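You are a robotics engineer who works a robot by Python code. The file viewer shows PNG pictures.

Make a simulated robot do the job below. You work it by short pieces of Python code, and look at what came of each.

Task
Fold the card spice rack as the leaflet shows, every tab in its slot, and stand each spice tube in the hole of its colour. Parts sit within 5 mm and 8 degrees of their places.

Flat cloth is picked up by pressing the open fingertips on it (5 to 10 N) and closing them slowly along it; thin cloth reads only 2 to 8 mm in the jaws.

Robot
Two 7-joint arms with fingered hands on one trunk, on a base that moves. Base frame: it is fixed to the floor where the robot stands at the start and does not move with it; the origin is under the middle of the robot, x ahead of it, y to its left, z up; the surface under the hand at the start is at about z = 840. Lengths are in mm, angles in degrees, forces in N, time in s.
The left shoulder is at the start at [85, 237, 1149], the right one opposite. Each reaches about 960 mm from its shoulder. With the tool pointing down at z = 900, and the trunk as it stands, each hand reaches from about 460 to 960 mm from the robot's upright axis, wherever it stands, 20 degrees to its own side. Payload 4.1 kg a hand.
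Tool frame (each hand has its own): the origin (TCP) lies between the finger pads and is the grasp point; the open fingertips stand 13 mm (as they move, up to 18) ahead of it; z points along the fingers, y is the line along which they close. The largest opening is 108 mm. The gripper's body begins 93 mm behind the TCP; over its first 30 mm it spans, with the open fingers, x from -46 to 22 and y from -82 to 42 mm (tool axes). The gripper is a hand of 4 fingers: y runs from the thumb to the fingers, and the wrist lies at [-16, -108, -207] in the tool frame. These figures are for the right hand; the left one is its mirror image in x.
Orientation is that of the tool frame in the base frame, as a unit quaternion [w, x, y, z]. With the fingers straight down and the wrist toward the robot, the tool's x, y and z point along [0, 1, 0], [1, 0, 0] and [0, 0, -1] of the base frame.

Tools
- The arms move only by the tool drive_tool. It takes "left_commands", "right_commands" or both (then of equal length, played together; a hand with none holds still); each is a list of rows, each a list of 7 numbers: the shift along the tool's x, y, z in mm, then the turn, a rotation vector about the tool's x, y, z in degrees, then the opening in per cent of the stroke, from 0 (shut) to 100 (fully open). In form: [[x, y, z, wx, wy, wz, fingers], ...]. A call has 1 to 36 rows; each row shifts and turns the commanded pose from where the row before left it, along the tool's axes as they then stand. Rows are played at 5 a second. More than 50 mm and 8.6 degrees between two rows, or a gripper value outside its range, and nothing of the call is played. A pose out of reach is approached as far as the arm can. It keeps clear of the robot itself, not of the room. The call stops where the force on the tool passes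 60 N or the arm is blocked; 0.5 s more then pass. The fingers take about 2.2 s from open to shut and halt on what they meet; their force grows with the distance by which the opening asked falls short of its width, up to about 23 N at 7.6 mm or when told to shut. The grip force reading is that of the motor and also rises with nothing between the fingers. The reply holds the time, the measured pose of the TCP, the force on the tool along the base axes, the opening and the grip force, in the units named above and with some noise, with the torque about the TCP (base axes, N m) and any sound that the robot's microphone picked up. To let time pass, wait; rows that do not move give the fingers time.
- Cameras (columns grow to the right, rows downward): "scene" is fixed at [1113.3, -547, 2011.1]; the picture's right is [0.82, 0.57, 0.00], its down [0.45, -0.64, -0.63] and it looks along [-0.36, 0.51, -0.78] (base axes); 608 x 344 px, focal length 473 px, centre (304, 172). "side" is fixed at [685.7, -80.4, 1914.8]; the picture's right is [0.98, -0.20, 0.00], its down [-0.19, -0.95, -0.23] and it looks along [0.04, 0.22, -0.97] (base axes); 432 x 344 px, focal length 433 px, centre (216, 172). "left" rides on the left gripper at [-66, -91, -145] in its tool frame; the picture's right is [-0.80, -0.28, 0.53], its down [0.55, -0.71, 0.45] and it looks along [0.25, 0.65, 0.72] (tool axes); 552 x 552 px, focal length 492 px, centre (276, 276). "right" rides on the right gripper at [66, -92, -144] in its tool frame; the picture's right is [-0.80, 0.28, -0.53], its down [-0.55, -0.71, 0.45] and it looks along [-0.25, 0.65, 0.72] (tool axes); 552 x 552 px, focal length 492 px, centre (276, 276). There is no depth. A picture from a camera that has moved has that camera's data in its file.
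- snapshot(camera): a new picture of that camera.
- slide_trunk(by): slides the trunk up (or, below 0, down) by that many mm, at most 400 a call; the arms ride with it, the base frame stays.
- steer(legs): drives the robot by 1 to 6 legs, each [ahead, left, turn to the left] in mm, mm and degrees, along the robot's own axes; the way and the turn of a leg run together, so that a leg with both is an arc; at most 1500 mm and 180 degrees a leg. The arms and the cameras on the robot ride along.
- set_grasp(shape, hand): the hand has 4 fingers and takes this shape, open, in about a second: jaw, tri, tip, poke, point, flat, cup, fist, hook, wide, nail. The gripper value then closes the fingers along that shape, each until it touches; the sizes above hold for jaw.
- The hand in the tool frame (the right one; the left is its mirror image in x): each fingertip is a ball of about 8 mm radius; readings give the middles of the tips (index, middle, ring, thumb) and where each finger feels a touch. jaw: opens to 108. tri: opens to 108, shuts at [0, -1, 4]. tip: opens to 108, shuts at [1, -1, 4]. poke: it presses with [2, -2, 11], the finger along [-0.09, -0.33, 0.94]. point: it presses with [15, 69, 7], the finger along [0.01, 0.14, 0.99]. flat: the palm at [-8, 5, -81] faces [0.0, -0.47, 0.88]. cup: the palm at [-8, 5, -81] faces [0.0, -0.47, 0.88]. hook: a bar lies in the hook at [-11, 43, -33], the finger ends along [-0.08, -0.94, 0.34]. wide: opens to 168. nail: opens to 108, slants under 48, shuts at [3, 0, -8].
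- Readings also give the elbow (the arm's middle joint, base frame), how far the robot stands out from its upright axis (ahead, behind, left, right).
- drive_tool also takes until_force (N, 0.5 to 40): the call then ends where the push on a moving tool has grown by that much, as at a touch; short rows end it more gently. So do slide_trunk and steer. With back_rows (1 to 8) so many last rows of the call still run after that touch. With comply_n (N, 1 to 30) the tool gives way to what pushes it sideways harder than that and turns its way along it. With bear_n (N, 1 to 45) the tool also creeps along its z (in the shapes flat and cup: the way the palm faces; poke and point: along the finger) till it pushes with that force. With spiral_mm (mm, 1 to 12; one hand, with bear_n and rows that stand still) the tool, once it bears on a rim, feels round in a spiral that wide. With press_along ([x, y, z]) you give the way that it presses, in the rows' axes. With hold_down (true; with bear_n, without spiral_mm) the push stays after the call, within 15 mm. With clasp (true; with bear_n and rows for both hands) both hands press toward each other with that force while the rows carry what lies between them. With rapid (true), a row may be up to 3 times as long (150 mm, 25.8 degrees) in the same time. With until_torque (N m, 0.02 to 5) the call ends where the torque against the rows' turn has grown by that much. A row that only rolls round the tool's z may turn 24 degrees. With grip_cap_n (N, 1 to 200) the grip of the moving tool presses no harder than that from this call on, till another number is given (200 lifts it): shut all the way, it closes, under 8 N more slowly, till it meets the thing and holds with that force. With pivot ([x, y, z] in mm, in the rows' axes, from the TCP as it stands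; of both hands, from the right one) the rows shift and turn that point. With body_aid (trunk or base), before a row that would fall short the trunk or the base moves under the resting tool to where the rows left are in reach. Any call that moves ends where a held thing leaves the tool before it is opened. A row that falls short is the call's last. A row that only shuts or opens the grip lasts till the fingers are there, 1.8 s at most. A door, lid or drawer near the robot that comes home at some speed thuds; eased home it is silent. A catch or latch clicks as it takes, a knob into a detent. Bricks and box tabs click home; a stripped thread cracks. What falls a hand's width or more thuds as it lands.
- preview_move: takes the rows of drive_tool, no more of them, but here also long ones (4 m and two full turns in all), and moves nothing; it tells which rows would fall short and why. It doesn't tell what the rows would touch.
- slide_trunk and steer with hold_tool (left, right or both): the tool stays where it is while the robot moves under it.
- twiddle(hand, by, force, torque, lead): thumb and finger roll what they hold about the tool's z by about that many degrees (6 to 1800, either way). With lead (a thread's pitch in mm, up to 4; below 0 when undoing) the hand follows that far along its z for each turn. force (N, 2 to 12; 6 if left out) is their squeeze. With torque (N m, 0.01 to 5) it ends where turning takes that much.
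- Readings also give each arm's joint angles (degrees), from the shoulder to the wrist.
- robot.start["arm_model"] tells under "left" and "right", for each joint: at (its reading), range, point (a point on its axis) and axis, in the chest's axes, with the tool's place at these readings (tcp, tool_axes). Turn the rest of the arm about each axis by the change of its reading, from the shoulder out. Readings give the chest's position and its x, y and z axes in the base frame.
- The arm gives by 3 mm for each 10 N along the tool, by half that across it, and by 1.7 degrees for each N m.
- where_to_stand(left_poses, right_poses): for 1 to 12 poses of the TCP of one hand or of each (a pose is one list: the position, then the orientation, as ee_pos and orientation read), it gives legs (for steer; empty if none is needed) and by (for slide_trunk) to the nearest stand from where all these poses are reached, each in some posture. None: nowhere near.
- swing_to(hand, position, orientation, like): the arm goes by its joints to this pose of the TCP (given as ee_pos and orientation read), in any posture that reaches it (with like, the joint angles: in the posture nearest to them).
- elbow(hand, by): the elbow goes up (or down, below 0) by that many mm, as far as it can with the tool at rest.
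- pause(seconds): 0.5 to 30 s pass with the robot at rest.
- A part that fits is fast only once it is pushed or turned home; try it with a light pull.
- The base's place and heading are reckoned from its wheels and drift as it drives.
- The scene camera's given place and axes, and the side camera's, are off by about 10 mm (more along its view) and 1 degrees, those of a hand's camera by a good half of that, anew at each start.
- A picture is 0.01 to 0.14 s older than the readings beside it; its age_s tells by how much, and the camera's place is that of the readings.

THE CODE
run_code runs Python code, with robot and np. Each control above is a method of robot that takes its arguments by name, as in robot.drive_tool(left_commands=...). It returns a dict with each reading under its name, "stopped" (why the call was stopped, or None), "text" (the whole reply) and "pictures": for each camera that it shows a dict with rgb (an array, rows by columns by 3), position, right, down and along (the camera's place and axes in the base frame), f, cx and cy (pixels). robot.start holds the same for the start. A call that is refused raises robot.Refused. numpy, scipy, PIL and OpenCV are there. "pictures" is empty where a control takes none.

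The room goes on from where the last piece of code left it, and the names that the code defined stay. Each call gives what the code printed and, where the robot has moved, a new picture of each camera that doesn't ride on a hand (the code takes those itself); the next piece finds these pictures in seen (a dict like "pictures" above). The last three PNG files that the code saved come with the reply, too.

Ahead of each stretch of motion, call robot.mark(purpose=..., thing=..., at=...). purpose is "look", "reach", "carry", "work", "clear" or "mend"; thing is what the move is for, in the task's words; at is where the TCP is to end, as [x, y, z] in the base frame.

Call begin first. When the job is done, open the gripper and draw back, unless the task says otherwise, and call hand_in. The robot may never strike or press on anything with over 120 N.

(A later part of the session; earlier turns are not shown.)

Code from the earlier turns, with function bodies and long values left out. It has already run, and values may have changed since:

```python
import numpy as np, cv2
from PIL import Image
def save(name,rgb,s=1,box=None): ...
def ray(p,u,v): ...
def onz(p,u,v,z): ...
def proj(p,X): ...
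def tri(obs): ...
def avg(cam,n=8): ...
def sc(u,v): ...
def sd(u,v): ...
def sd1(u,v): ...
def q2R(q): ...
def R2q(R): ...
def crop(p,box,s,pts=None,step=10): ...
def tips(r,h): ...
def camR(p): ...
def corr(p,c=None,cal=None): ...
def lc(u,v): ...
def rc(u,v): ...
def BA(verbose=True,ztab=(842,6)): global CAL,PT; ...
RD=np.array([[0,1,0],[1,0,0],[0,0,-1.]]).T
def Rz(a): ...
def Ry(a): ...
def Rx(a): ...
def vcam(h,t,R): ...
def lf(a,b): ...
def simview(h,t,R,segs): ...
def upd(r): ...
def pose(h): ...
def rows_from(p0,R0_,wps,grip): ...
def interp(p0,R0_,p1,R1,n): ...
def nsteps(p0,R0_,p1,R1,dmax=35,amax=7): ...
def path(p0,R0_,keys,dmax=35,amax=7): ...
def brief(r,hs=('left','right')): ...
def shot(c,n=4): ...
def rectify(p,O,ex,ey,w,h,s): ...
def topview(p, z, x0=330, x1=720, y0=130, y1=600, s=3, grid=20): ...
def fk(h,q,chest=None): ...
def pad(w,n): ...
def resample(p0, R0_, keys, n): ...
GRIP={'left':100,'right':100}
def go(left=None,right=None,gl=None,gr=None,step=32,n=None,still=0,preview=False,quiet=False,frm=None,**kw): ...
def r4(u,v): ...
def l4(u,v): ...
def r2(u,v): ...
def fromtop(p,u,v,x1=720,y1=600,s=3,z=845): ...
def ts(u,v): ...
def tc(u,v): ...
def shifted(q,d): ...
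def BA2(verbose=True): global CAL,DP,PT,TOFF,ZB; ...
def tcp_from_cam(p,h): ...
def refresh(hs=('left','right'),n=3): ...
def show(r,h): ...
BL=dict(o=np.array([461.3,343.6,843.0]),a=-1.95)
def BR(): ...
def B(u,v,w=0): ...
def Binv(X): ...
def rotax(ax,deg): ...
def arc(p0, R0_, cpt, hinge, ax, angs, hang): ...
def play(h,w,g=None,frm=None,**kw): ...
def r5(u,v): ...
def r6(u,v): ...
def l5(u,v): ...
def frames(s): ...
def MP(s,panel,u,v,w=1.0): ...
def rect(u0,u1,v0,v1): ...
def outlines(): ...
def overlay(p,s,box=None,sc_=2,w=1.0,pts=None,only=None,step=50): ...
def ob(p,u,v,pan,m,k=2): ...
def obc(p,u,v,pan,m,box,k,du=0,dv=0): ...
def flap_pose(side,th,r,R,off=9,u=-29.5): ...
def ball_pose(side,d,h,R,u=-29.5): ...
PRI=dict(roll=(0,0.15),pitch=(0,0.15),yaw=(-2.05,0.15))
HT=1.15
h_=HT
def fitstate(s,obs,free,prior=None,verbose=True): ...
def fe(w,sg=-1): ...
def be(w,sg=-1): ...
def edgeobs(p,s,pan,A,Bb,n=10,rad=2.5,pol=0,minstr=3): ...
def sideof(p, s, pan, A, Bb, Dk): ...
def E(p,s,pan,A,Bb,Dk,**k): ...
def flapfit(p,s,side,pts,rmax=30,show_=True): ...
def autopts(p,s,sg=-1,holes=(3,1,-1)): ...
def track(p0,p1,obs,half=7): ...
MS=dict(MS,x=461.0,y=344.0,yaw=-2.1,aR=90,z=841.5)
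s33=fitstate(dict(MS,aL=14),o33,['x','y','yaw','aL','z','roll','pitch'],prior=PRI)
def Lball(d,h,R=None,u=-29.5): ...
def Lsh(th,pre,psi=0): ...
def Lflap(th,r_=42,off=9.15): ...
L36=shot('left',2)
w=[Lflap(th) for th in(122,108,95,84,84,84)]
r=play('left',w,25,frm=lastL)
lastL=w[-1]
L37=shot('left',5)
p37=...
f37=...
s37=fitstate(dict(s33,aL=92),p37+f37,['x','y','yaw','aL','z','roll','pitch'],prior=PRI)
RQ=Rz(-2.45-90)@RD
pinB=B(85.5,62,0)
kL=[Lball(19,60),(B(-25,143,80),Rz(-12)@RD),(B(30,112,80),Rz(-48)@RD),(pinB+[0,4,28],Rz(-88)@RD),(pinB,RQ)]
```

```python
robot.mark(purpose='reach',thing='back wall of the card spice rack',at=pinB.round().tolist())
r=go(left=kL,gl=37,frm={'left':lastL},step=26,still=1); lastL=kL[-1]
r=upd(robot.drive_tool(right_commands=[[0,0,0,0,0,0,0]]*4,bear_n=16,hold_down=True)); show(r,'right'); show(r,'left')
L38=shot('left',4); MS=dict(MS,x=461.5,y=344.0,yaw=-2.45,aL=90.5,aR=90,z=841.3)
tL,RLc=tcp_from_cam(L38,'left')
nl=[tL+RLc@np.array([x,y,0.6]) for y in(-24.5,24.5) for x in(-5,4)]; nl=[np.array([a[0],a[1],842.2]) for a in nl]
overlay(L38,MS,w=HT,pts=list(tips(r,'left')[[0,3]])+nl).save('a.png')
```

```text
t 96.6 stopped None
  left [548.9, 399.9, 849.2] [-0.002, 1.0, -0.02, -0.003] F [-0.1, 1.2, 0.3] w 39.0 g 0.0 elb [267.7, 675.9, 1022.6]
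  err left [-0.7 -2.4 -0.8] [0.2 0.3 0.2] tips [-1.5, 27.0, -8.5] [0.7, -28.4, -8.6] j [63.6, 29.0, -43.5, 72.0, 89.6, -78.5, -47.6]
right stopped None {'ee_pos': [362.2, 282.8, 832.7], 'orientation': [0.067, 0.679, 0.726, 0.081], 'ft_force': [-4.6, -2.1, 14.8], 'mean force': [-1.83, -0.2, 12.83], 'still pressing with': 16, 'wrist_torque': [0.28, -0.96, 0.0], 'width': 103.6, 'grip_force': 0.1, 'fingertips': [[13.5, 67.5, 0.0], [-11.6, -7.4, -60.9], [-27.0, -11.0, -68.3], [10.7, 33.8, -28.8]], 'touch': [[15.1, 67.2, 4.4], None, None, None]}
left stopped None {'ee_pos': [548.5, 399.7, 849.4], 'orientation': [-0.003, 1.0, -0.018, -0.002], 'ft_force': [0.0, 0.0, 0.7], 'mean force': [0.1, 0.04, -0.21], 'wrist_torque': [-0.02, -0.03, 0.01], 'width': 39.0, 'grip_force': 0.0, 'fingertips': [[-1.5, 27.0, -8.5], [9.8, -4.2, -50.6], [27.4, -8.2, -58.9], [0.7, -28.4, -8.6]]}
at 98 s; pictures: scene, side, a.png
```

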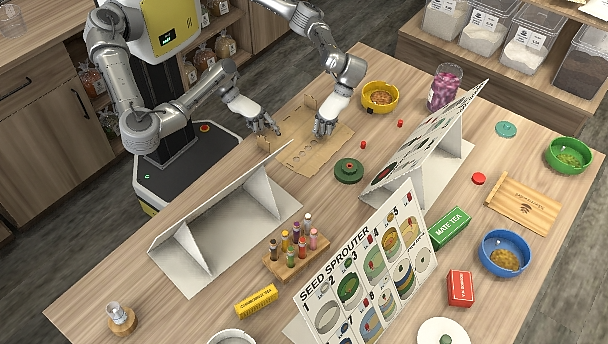

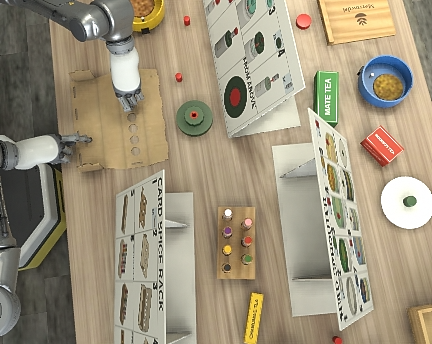

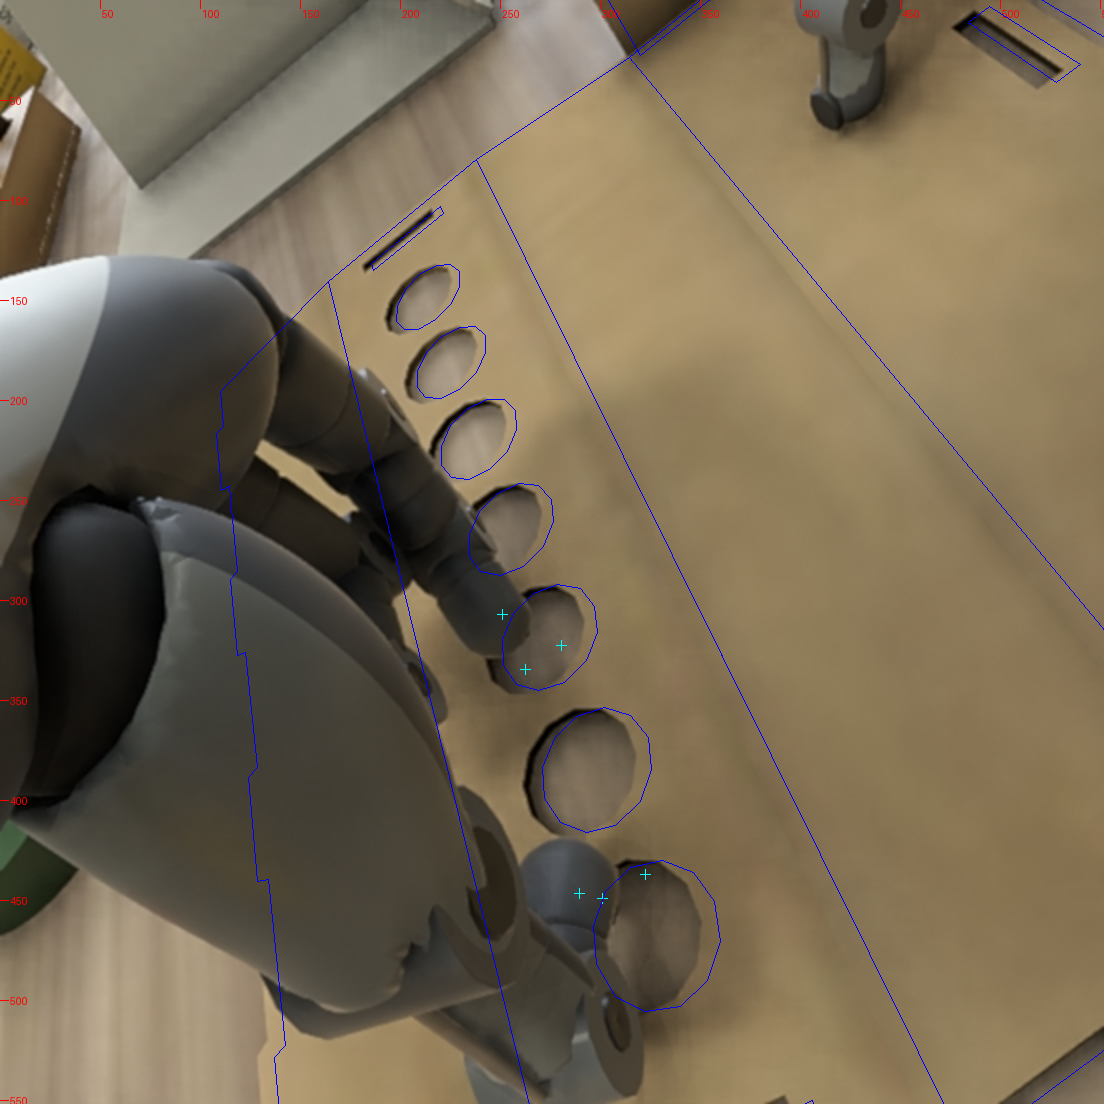

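```python
o38=[ob(L38,*a) for a in [(419,300,'top',(82,-93,h_)),(441,365,'top',(82,-62,h_)),(469,441,'top',(82,-31,h_)),(580,772,'top',(82,62,h_)),(431,209,'top',(68.2,-127,h_)),(362,267,'top',(96,-127,h_)),(621,60,'floor',(0,-125,h_)),(951,29,'floor',(-57.1,-46.9,h_)),(1036,88,'floor',(-57.1,-15.3,h_))]]
o38=[o for o in o38 if o[3]=='top']+[o38[6]]
s38=fitstate(MS,o38,['x','y','yaw','z'],prior=dict(z=(841.3,1),yaw=(-2.45,0.4)))
overlay(L38,s38,w=HT,pts=nl).save('a.png')
tgt=MP(s38,'top',85.5,62); print(tgt,tL)
```

```text
{'x': 464.1, 'y': 343.3, 'yaw': -2.5, 'z': 842.0, 'roll': 0, 'pitch': 0, 'aR': 90, 'aL': 90.5, 'a1': 0, 'a2': 0, 'a3': 0}
[[-0.2, -0.1], [0.1, 0.1], [-0.9, 0.2], [0.3, -0.1], [0.7, 0.2], [0.5, -0.4], [-0.3, 0.3]]
[552.23520734 401.55802579 842.98508267] [548.98277049 399.40523608 849.96568568]
at 98 s; pictures: a.png
```

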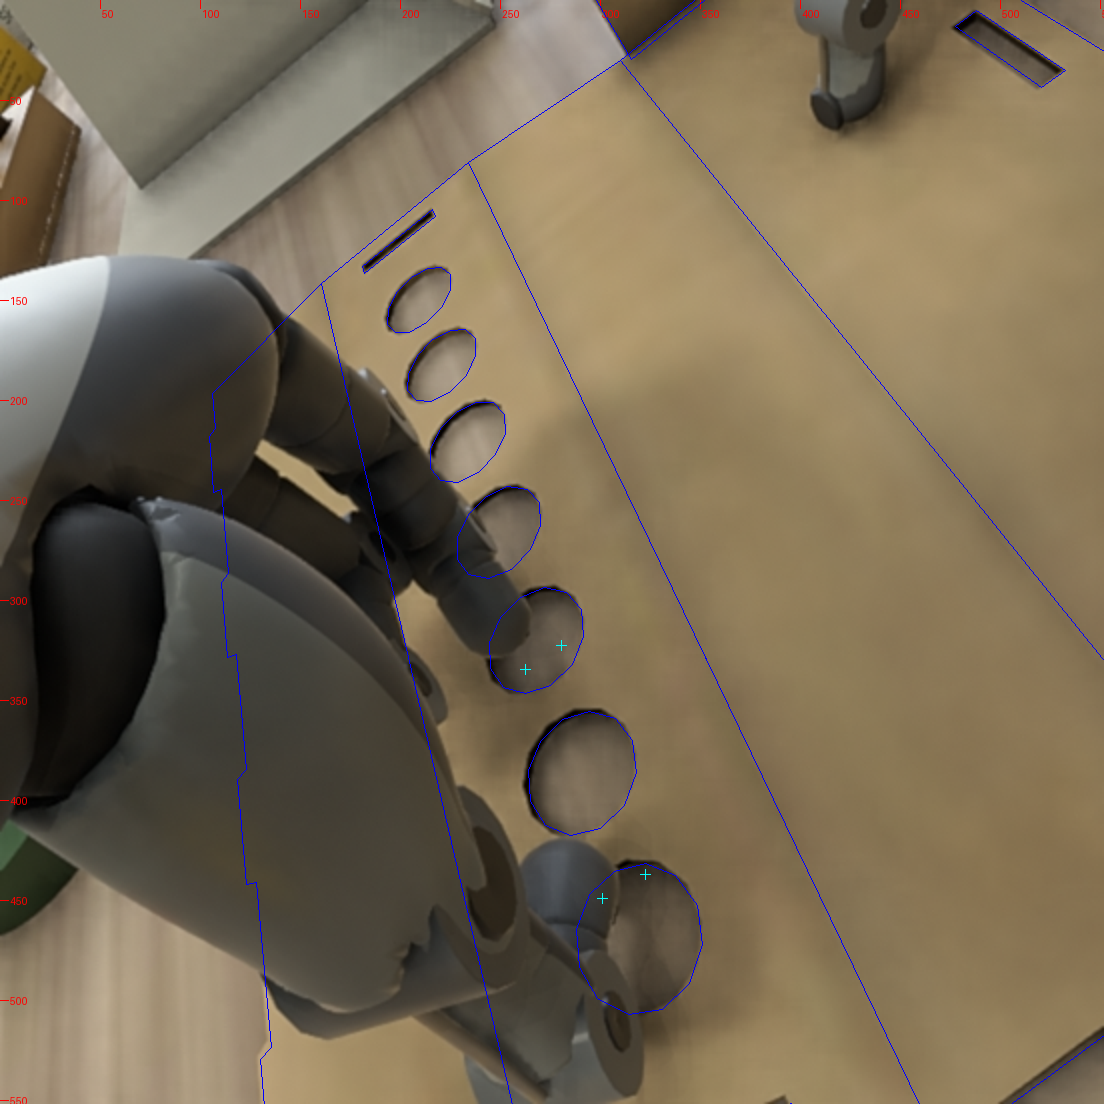

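```python
dd=RQ.T@np.array([2.4,2.0,-3.5])
robot.mark(purpose='reach',thing='back wall of the card spice rack',at=[551,401,841])
r=upd(robot.drive_tool(left_commands=[[*map(float,dd),0,0,0,37],[0,0,0,0,0,0,37]])); 
r=upd(robot.drive_tool(left_commands=[[0,0,0,0,0,0,37]]*5,bear_n=3)); show(r,'left')
r=upd(robot.drive_tool(left_commands=[[0,0,0,0,0,0,0]]*5,bear_n=3,grip_cap_n=13)); show(r,'left'); show(r,'right'); GRIP['left']=0
L39=shot('left',3); overlay(L39,s38,(150,220,450,520),4,w=HT,step=20).save('a.png')
```

```text
left stopped None {'ee_pos': [550.4, 403.1, 842.0], 'orientation': [-0.004, 1.0, -0.018, -0.003], 'ft_force': [-1.4, 1.1, 3.4], 'mean force': [0.19, -0.19, 1.01], 'wrist_torque': [0.07, -0.01, 0.01], 'width': 39.4, 'grip_force': 0.1, 'fingertips': [[-1.5, 27.0, -8.5], [9.8, -4.2, -50.6], [27.4, -8.2, -58.9], [0.7, -28.4, -8.6]], 'touch': [None, None, None, [5.4, -23.1, -1.3]]}
left stopped stopped in row 3 (left hand): the held thing left the tool; the commanded pose is now the measured one {'ee_pos': [550.7, 400.9, 842.8], 'orientation': [0.001, 1.0, -0.023, 0.0], 'ft_force': [0.6, -1.4, 3.5], 'mean force': [-0.22, -0.24, 0.5], 'wrist_torque': [-0.04, 0.0, 0.01], 'width': 11.1, 'grip_force': 0.1, 'fingertips': [[-2.5, 12.5, -7.9], [9.8, -4.2, -50.6], [27.4, -8.2, -58.9], [-2.2, -12.6, -8.5]], 'touch': [[-7.3, 10.0, -0.2], None, None, None]}
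right stopped stopped in row 3 (left hand): the held thing left the tool; the commanded pose is now the measured one {'ee_pos': [362.1, 280.9, 832.0], 'orientation': [0.067, 0.679, 0.726, 0.083], 'ft_force': [-1.5, -0.3, 15.4], 'mean force': [-1.97, -0.61, 15.44], 'still pressing with': 16, 'wrist_torque': [0.33, -0.96, 0.04], 'width': 0.0, 'grip_force': 0.0, 'fingertips': [[16.2, 68.4, -1.2], [-11.6, -7.4, -60.9], [-27.0, -11.0, -68.3], [10.7, 33.8, -28.8]], 'touch': [[15.9, 68.6, 4.7], None, None, None]}
at 102 s; pictures: scene, side, a.png
```

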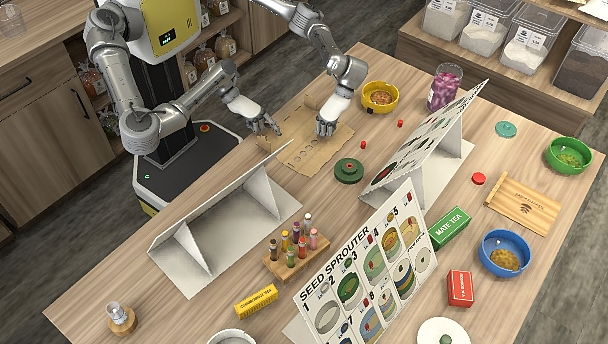

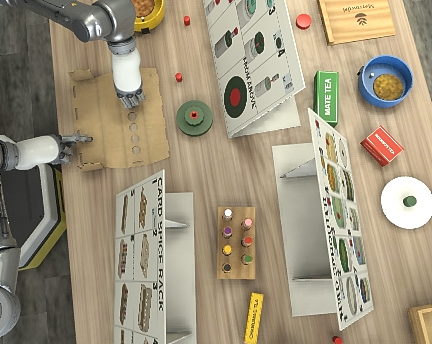

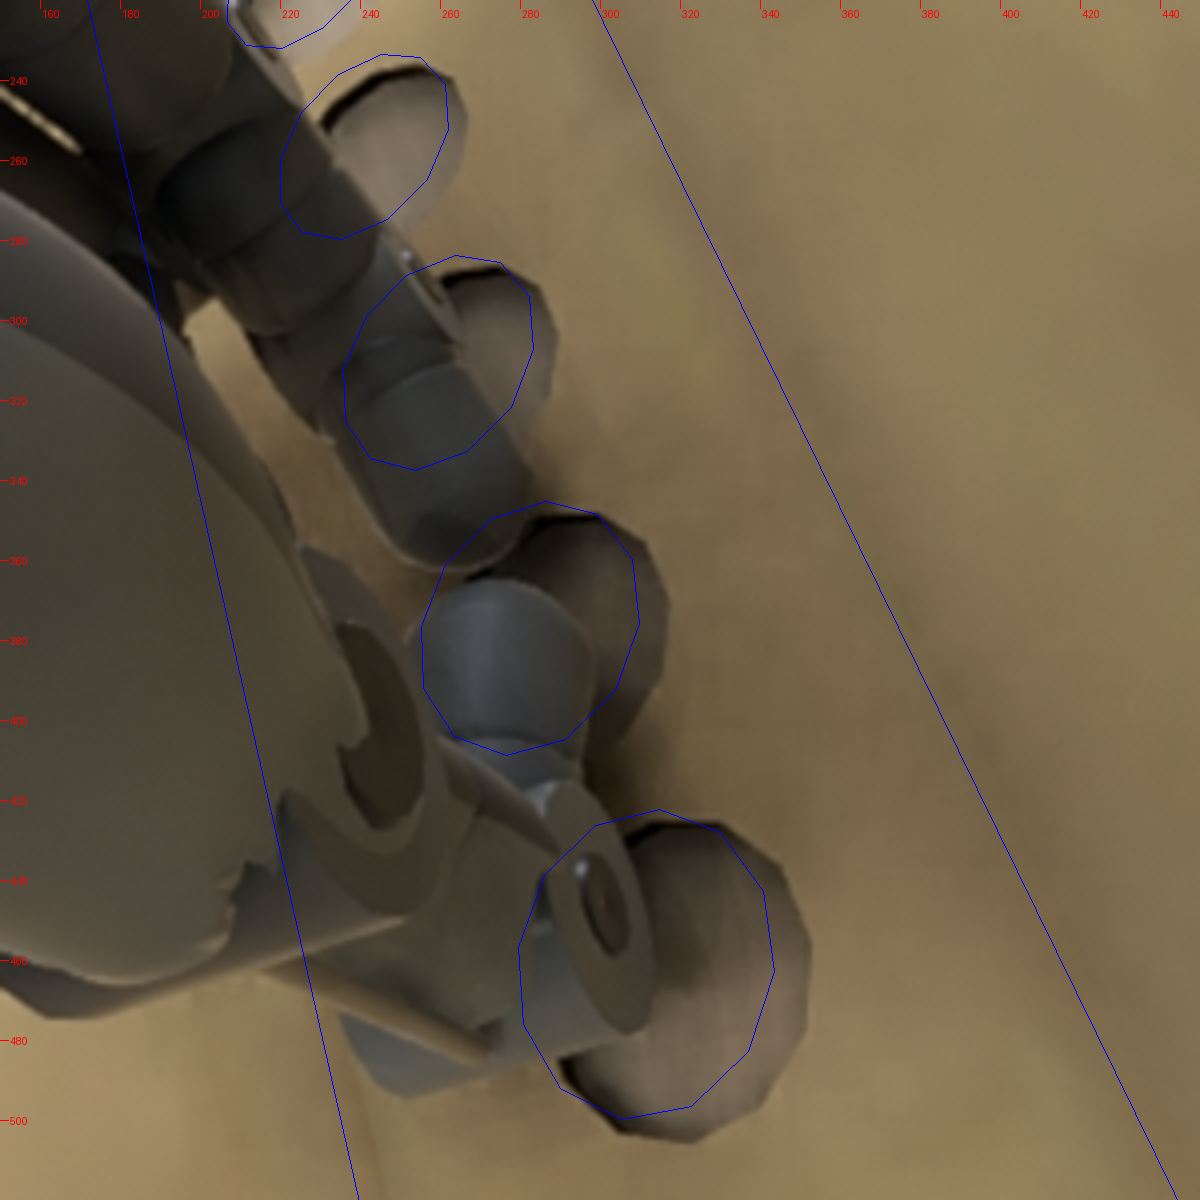

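```python
def holefit(p,s,ks,free=('x','y','z'),prior=None,rads=(9,4,2.5),pan='top',w=None,verbose=True):
    # fit to the near rims of holes (card to table edge, no side wall in view)
    return s
o39=[obc(L39,*a,(150,220),4) for a in [(811,943,'top',(82-11.5,93,h_)),(669,603,'top',(82-11.5,62,h_)),(558,333,'top',(82-11.5,31,h_)),(466,116,'top',(82-11.5,0,h_)),(692,1143,'top',(82,104.5,h_))]]
Lc=corr(L39)
for a,b in [((70.5,93),(811,943)),((70.5,62),(669,603)),((70.5,31),(558,333))]:
    print(((proj(Lc,MP(s38,'top',*a))-[150,220])*4).round(),b)
# shift between overlay and picture, from matching polygon corners
pairs=[((774,970),(811,1005)),((764,889),(811,943)),((639,622),(669,603)),((632,560),(646,542))]
g=cv2.cvtColor(L39['rgb'],cv2.COLOR_RGB2GRAY)
o=[]
s39=dict(s38)
for it,rad in enumerate((9,5,2.5)):
    o=[]
    for k,angs in [(3,range(60,210,30)),(2,range(120,210,30)),(1,range(150,210,30)),(0,range(120,210,30))]:
        for a in angs:
            A=(82+11.5*np.cos(np.radians(a)),31*k+11.5*np.sin(np.radians(a)),HT);Bb=(82+11.5*np.cos(np.radians(a+30)),31*k+11.5*np.sin(np.radians(a+30)),HT)
            A2=np.array(A)*.75+np.array(Bb)*.25;B2=np.array(A)*.25+np.array(Bb)*.75
            o+=E(L39,s39,'top',A2,B2,(82,31*k,HT),n=2,rad=rad,minstr=1.5)
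    s39=fitstate(s39,o,['x','y','z'],prior=dict(z=(842,1)),verbose=False); print(len(o),s39['x'],s39['y'],s39['z'])
tL,RLc=tcp_from_cam(L39,'left'); F=frames(s39)['floor']; rel=F[0].T@(tL-F[1]); print('TCP in blank frame',rel)
overlay(L39,s39,(150,220,450,520),4,w=HT,step=20).save('a.png')
```

```text
[765. 891.] (811, 943)
[634. 560.] (669, 603)
[530. 298.] (558, 333)
22 462.8636314827545 345.2922997362496 840.8001034783811
26 462.17525194445466 346.19117024300607 842.0037102314932
26 462.1844650487981 346.1973651038841 842.014591752255
TCP in blank frame [85.63389798 57.74647234  0.50690506]
at 102 s; pictures: a.png
```

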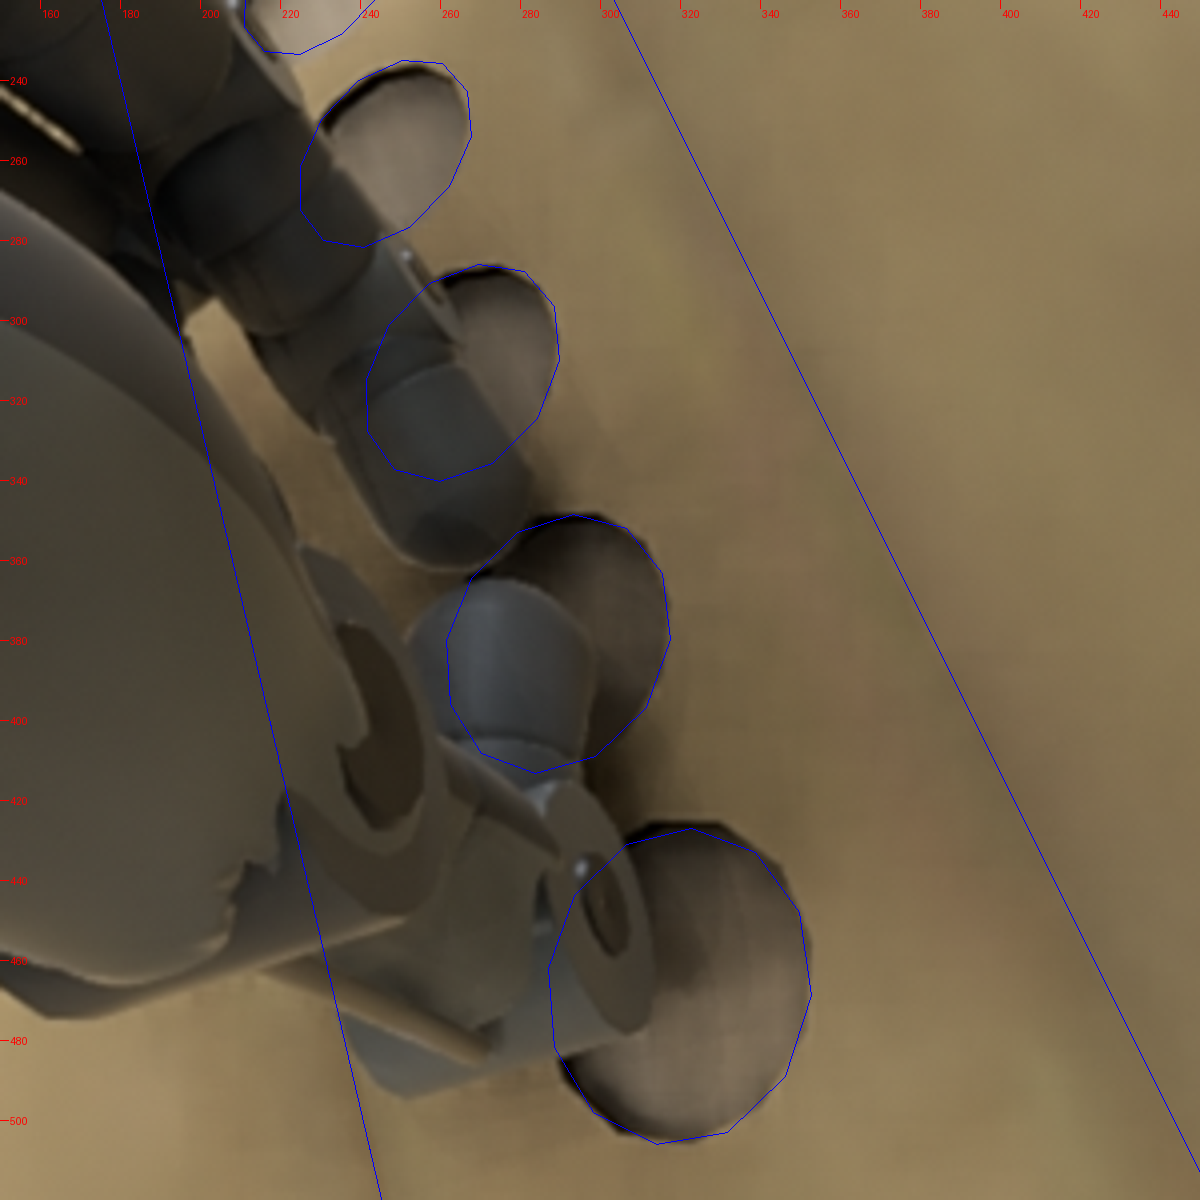

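```python
def Lrow(dw,g): return [*map(float,pose('left')[1].T@(BR()@np.array(dw,float))),0,0,0,g]
robot.mark(purpose='mend',thing='back wall of the card spice rack',at=[547,405,841])
r=upd(robot.drive_tool(left_commands=[Lrow([0,0,4],25),Lrow([-3.4,3.8,0.5],44),Lrow([0,0,0],44),Lrow([0,0,-1.5],44)]))
r=upd(robot.drive_tool(left_commands=[[0,0,0,0,0,0,44]]*6,bear_n=3)); show(r,'left')
L40=shot('left',3); overlay(L40,s39,(150,220,450,520),4,w=HT,step=20,pts=tips(r,'left')[[0,3]]).save('a.png')
```

```text
left stopped None {'ee_pos': [548.5, 406.6, 840.1], 'orientation': [0.001, 1.0, -0.023, 0.0], 'ft_force': [-1.0, 1.4, 3.8], 'mean force': [-0.31, 0.15, 1.73], 'wrist_torque': [-0.13, 0.01, -0.02], 'width': 47.8, 'grip_force': 0.0, 'fingertips': [[-0.1, 31.2, -8.1], [9.8, -4.2, -50.6], [27.4, -8.2, -58.9], [2.3, -31.7, -9.3]], 'touch': [[-4.9, 29.5, 0.9], None, None, None]}
at 105 s; pictures: scene, side, a.png
```

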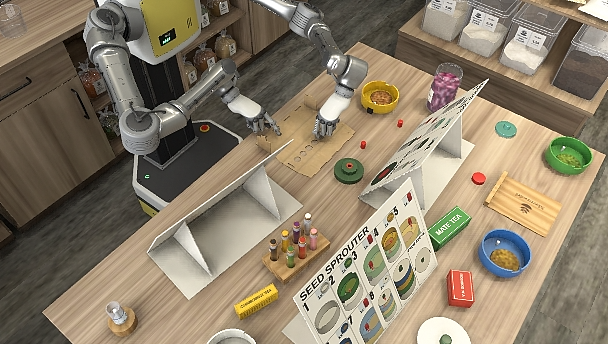

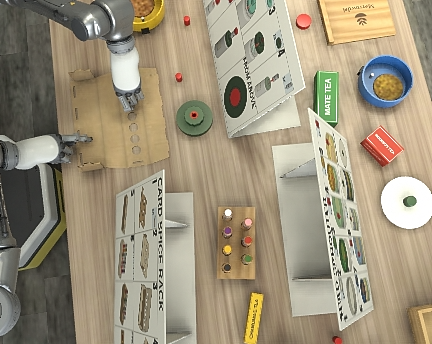

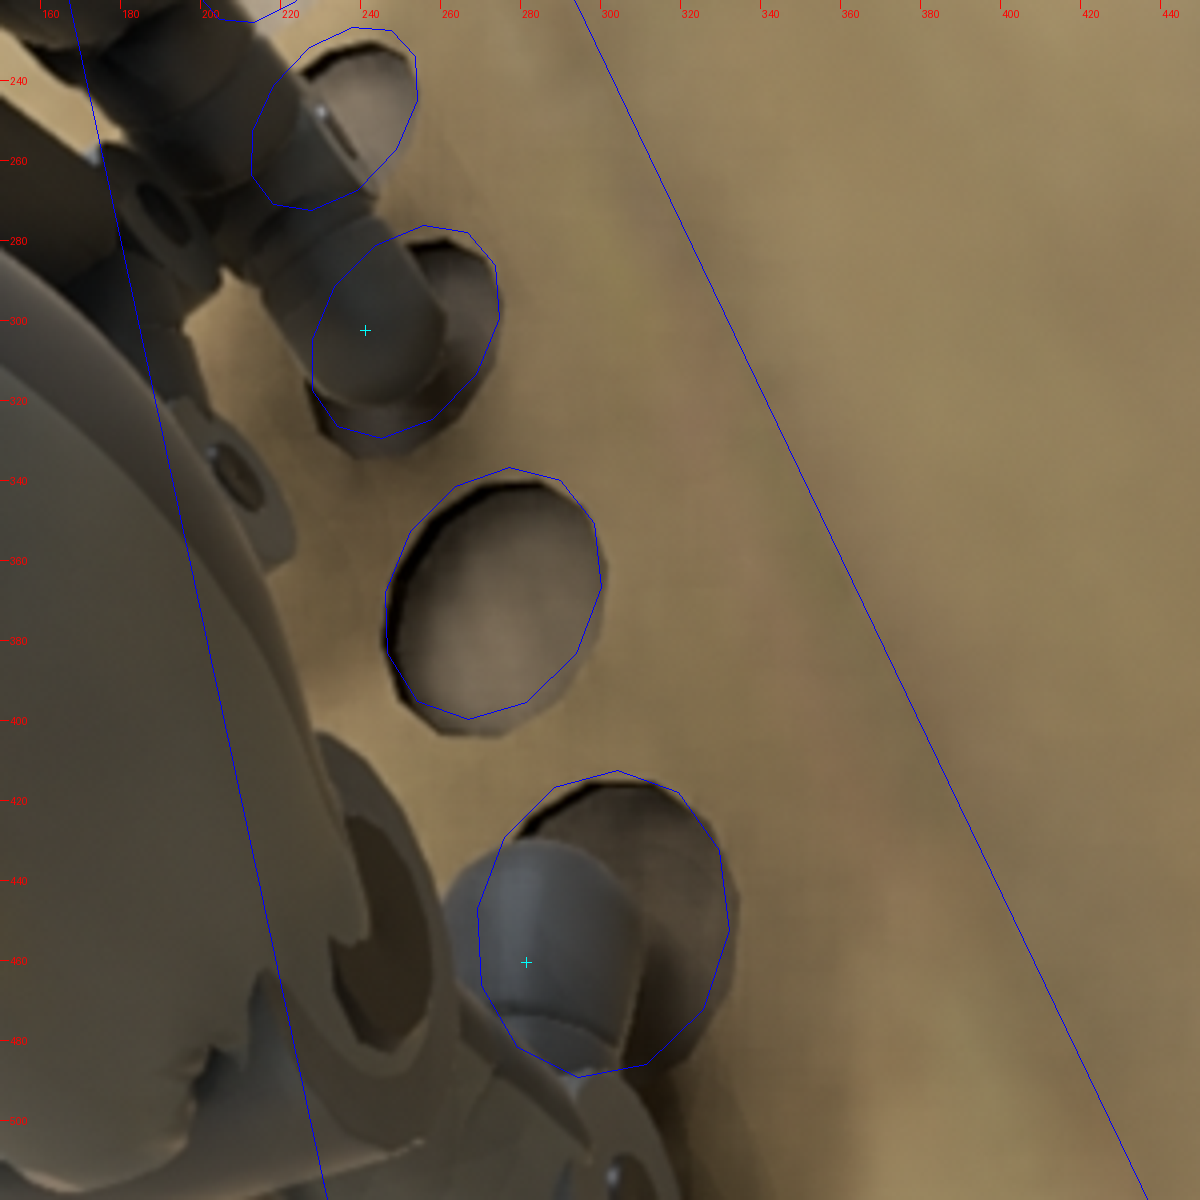

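```python
r=upd(robot.drive_tool(left_commands=[[0,0,0,0,0,0,0]]*5,bear_n=3,grip_cap_n=7)); show(r,'left'); GRIP['left']=0
L41=shot('left',3); overlay(L41,s39,(150,220,450,520),4,w=HT,step=20).save('a.png')
```

```text
left stopped None {'ee_pos': [548.2, 406.7, 839.9], 'orientation': [0.001, 1.0, -0.023, 0.0], 'ft_force': [-0.6, -1.9, 3.8], 'mean force': [-1.04, -1.39, 3.0], 'wrist_torque': [-0.05, 0.01, 0.02], 'width': 34.3, 'grip_force': 7.3, 'fingertips': [[-0.9, 24.3, -7.3], [9.2, -3.4, -62.8], [27.1, -6.3, -70.5], [1.1, -25.1, -8.8]], 'touch': [[1.3, 20.6, -1.0], None, None, [4.7, -20.3, -2.0]]}
at 107 s; pictures: scene, side, a.png
```

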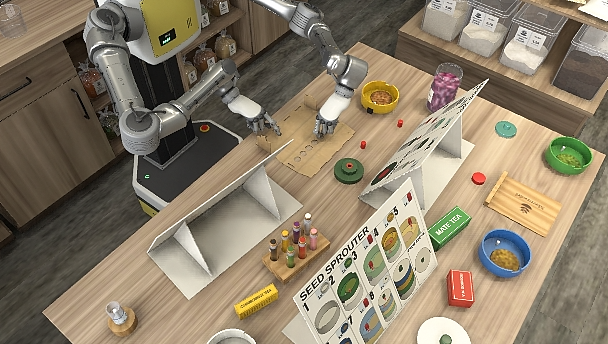

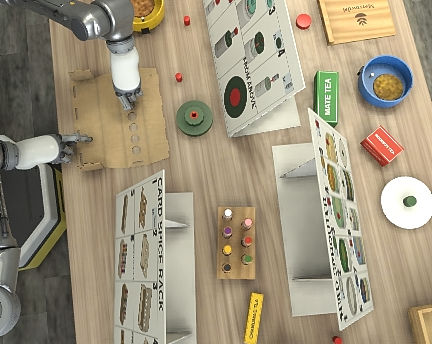

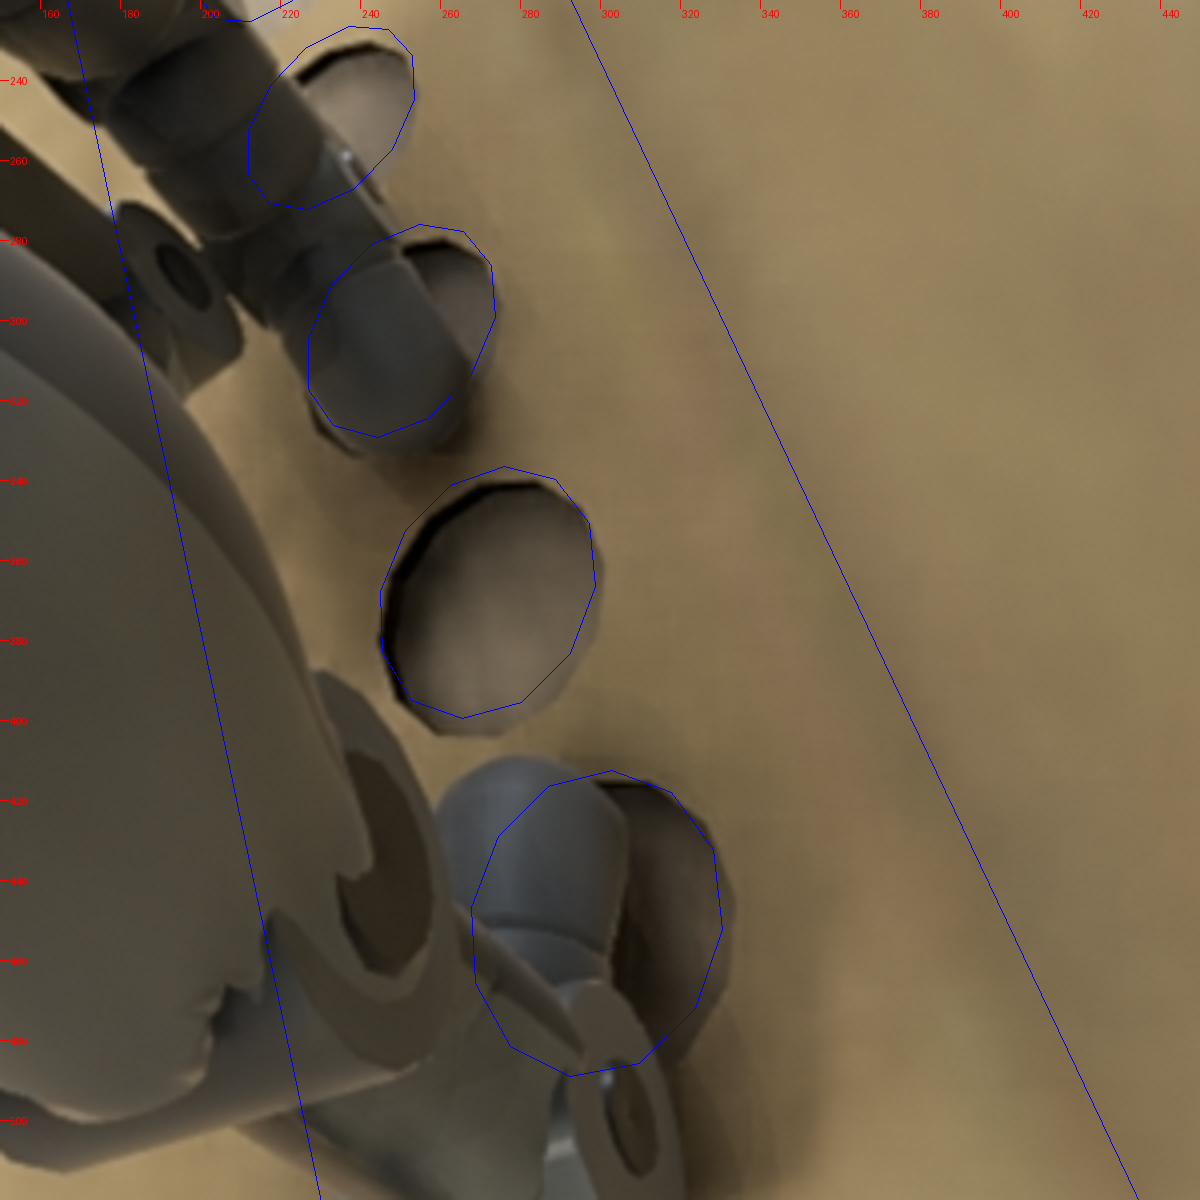

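```python
BL['o']=np.array([462.5,345.5,841.1]); axB=-BR()[:,1]
pB0,RB0=pose('left'); cB=np.array([2,0,-1.]); c0=Binv(pB0+RB0@cB); print(c0)
def sheet(a1,a2):
    t1,t2=np.radians(a1),np.radians(a1+a2); r2=c0[0]-52
    c=B(52*np.cos(t1)+r2*np.cos(t2),c0[1],52*np.sin(t1)+r2*np.sin(t2)+c0[2]+1.3); R=rotax(axB,a1+a2)@RB0
    return (c-R@cB,R)
w=[sheet(*a) for a in[(1.5,0.5),(5,2),(10,4),(16,6),(22,8),(22,8),(22,8),(22,8)]]
robot.mark(purpose='work',thing='back wall of the card spice rack',at=sheet(43,11)[0].round().tolist())
r=play('left',w,0,frm=(pB0,RB0),grip_cap_n=11); lastL=w[-1]; show(r,'right')
L42=shot('left',2);R42=shot('right',2); MS=dict(MS,x=462.5,y=345.5)
overlay(L42,dict(MS,a1=22,a2=8),w=HT).save('a.png'); overlay(R42,dict(MS,a1=22,a2=8),w=HT).save('b.png')
```

```text
[85.00546295 64.8030579  -0.19991005]
left stopped None {'ee_pos': [539.8, 405.6, 873.9], 'orientation': [0.004, 0.966, -0.022, 0.257], 'ft_force': [0.9, -0.4, -1.8], 'mean force': [0.11, -1.31, -1.55], 'wrist_torque': [-0.08, 0.03, 0.07], 'width': 31.7, 'grip_force': 10.5, 'fingertips': [[-0.9, 24.3, -7.3], [8.8, -2.5, -62.6], [27.4, -5.9, -70.5], [0.1, -24.2, -9.1]], 'touch': [[-1.3, 20.9, 0.3], None, None, [4.1, -19.2, -1.1]]}
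right stopped None {'ee_pos': [363.4, 282.0, 833.7], 'orientation': [0.069, 0.679, 0.726, 0.084], 'ft_force': [-0.2, 0.1, 17.1], 'mean force': [-0.1, -0.26, 16.5], 'still pressing with': 16, 'wrist_torque': [0.33, -1.06, 0.01], 'width': 103.8, 'grip_force': 0.1, 'fingertips': [[14.8, 67.2, 0.2], [-11.6, -7.4, -60.9], [-27.0, -11.0, -68.3], [10.7, 33.8, -28.8]], 'touch': [[15.4, 66.6, 4.1], None, None, None]}
at 109 s; pictures: scene, side, a.png, b.png
```

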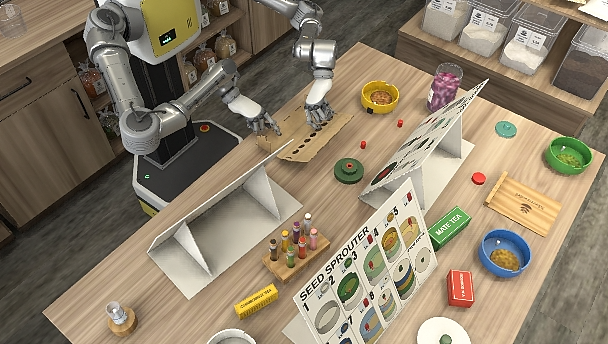

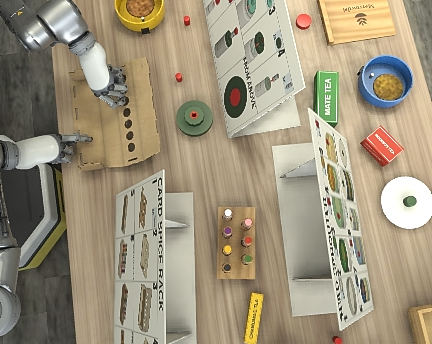

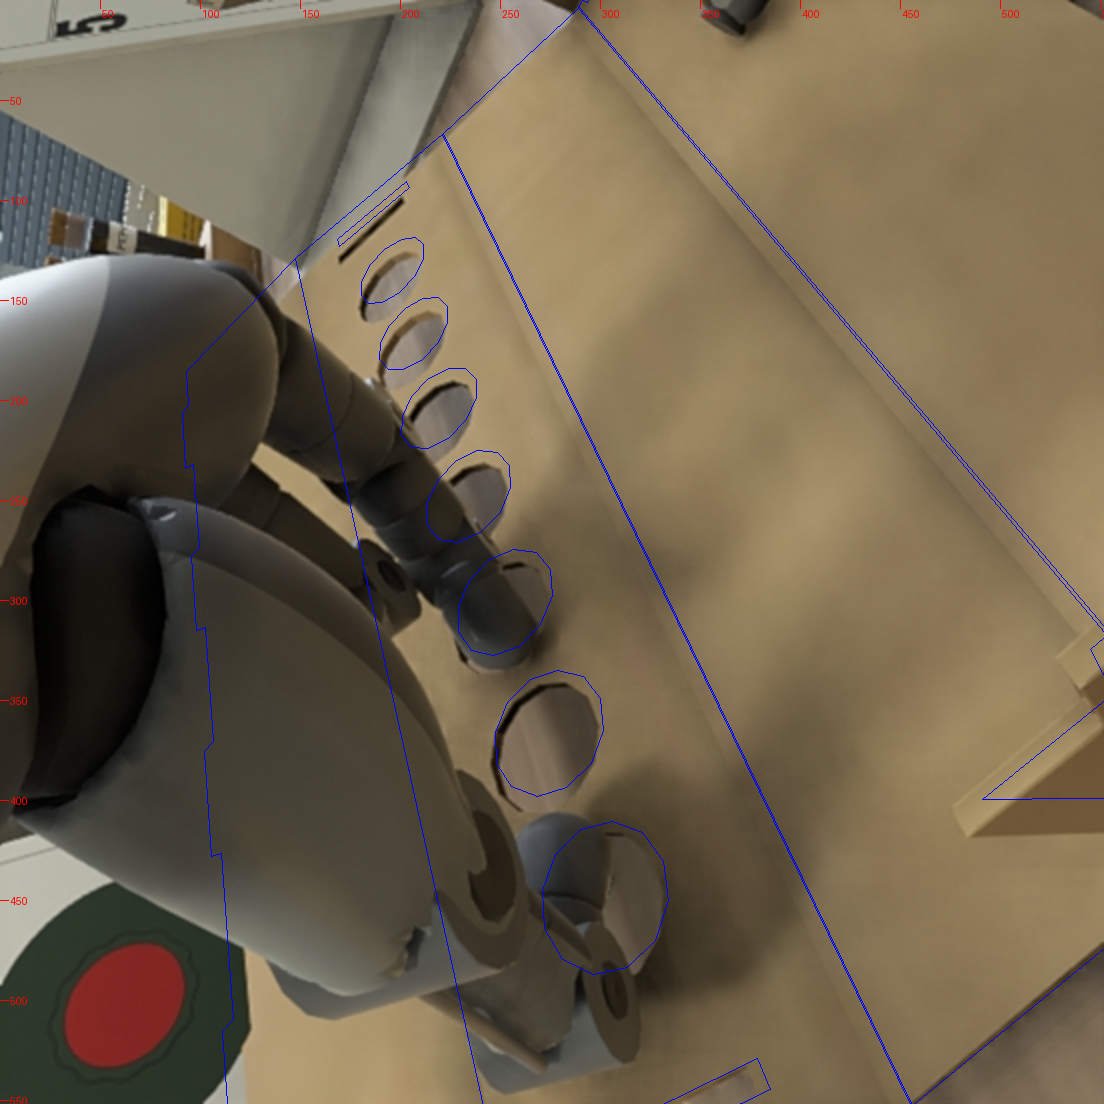

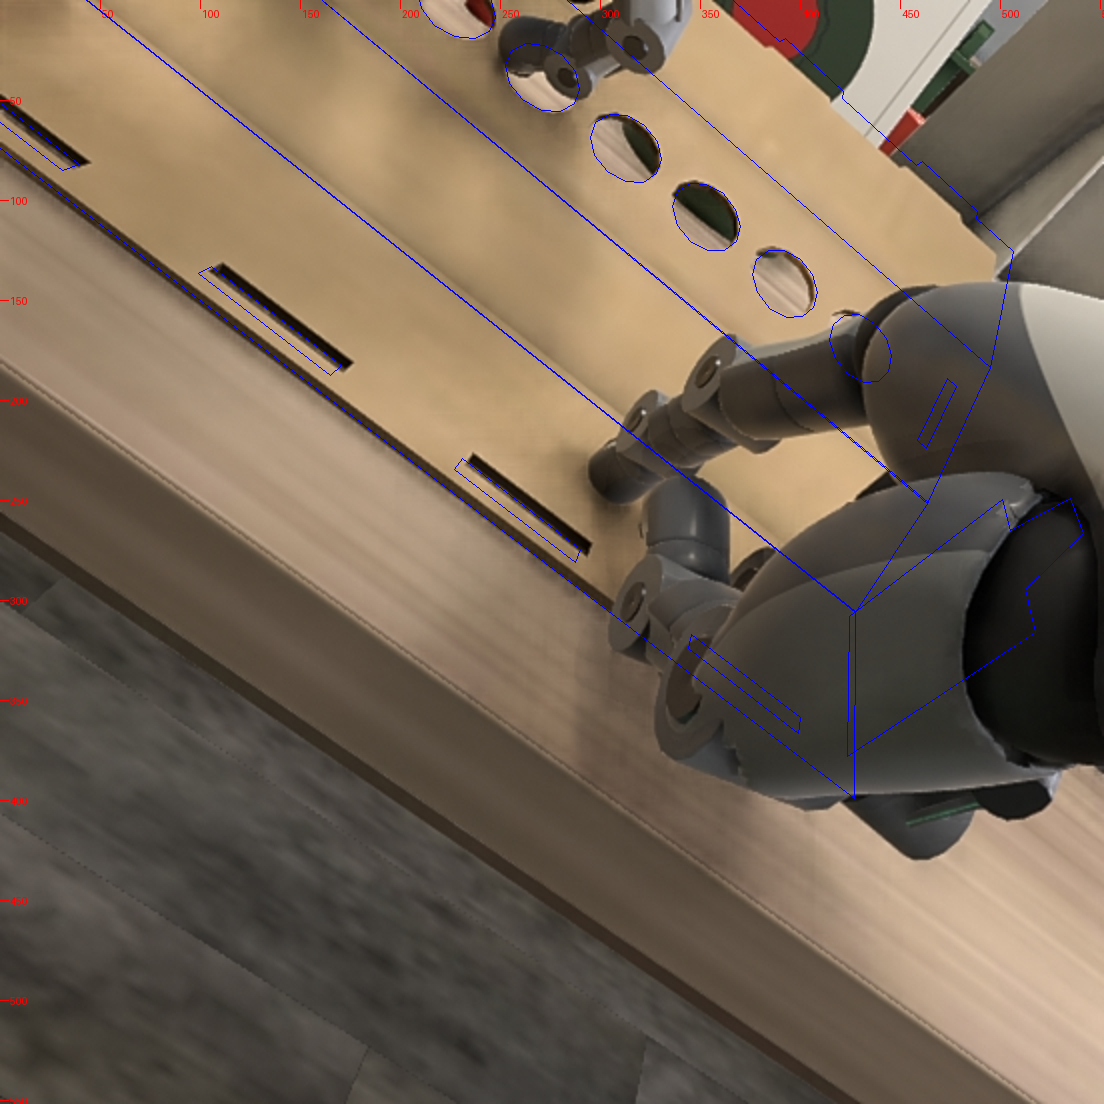

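```python
w=[sheet(*a) for a in[(28,9),(34,10),(40,11),(45,11),(45,11),(45,11),(45,11)]]
r=play('left',w,0,frm=lastL,grip_cap_n=13); lastL=w[-1] if not r['stopped'] else pose('left'); show(r,'right')
R43=shot('right',2); overlay(R43,dict(MS,a1=45,a2=11),w=HT).save('b.png')
```

```text
left stopped stopped in row 4 (left hand): the held thing left the tool; the commanded pose is now the measured one {'ee_pos': [532.2, 405.7, 888.9], 'orientation': [0.005, 0.933, -0.022, 0.359], 'ft_force': [0.9, -0.3, 0.4], 'wrist_torque': [0.0, 0.0, 0.02], 'width': 7.4, 'grip_force': 12.9, 'fingertips': [[-3.8, 5.0, -11.4], [8.8, -2.5, -62.6], [27.4, -5.9, -70.5], [-2.9, -6.6, -12.0]]}
right stopped stopped in row 4 (left hand): the held thing left the tool; the commanded pose is now the measured one {'ee_pos': [363.3, 282.2, 833.6], 'orientation': [0.068, 0.678, 0.727, 0.084], 'ft_force': [0.2, 0.3, 16.6], 'still pressing with': 16, 'wrist_torque': [0.31, -1.06, 0.03], 'width': 103.8, 'grip_force': 0.1, 'fingertips': [[14.8, 67.2, 0.2], [-11.6, -7.4, -60.9], [-27.0, -11.0, -68.3], [10.7, 33.8, -28.8]], 'touch': [[14.3, 67.0, 4.1], None, None, None]}
at 110 s; pictures: scene, side, b.png
```

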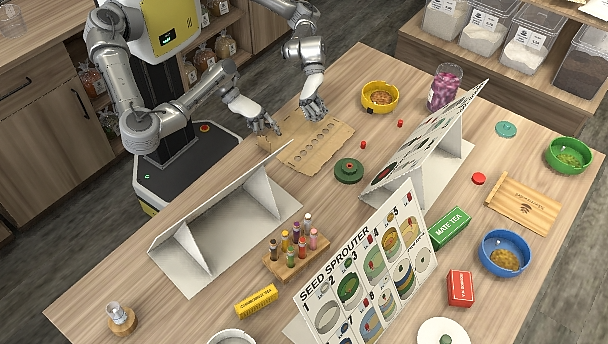

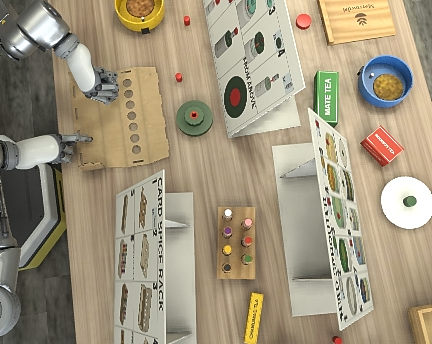

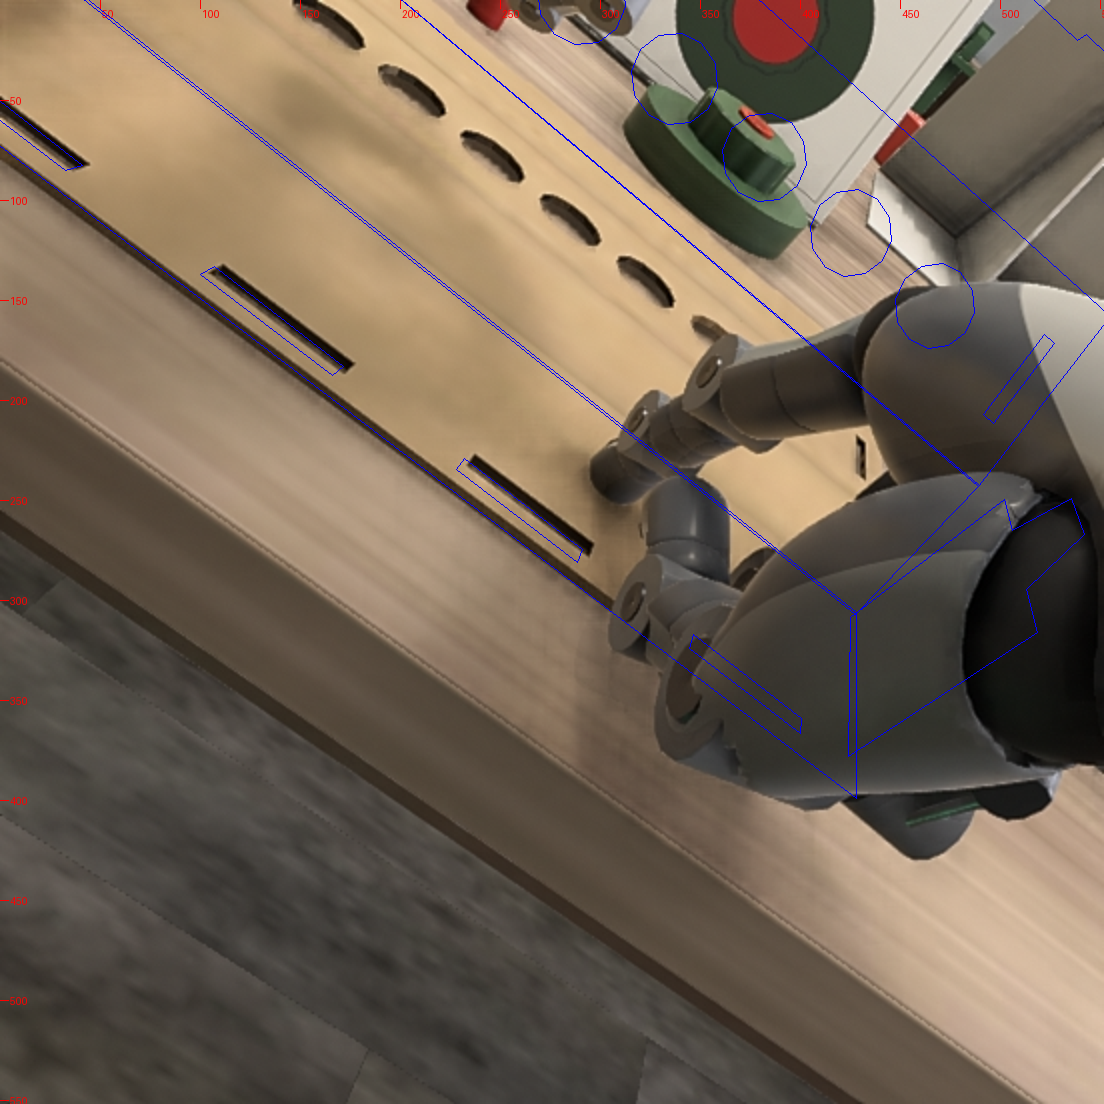

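```python
R44=shot('right',5);L44=shot('left',4);S44=shot('side',6);C44=shot('scene',6)
o44=[ob(R44,*a) for a in [(222,262,'floor',(-57.1,46.9,h_)),(354,364,'floor',(-57.1,15.3,h_)),(472,454,'floor',(-57.1,-15.3,h_)),(593,547,'floor',(-57.1,-46.9,h_)),(91,163,'floor',(-57.1,77.3,h_)),(412,90,'top',(82,62,h_)),(492,156,'top',(82,31,h_)),(571,220,'top',(82,0,h_)),(646,281,'top',(82,-31,h_)),(856,434,'top',(96,-123,h_))]]
s44=fitstate(dict(MS,a1=2,a2=0),o44,['x','y','yaw','z','a1','a2'],prior=dict(a2=(0,1),z=(841.3,1)))
overlay(R44,s44,w=HT).save('a.png'); overlay(L44,s44,w=HT).save('b.png')
W=Image.new('RGB',(1560,900)); W.paste(overlay(S44,s44,(65,55,180,180),7,w=HT,step=10),(0,0)); W.paste(overlay(C44,s44,(255,90,360,185),7,w=HT,step=10),(815,0)); W.save('c.png')
```

```text
{'x': 464.2, 'y': 345.6, 'yaw': -1.3, 'z': 842.2, 'roll': 0, 'pitch': 0, 'aR': 90, 'aL': 90.5, 'a1': 1.9, 'a2': -0.0, 'a3': 0}
[[0.1, 1.1], [-0.4, -0.6], [0.9, -0.1], [-0.3, -1.9], [-0.7, 0.6], [0.2, 0.2], [0.4, 0.1], [-0.2, -0.1], [-0.1, 0.2], [0.3, 0.1]]
at 110 s; pictures: a.png, b.png, c.png
```

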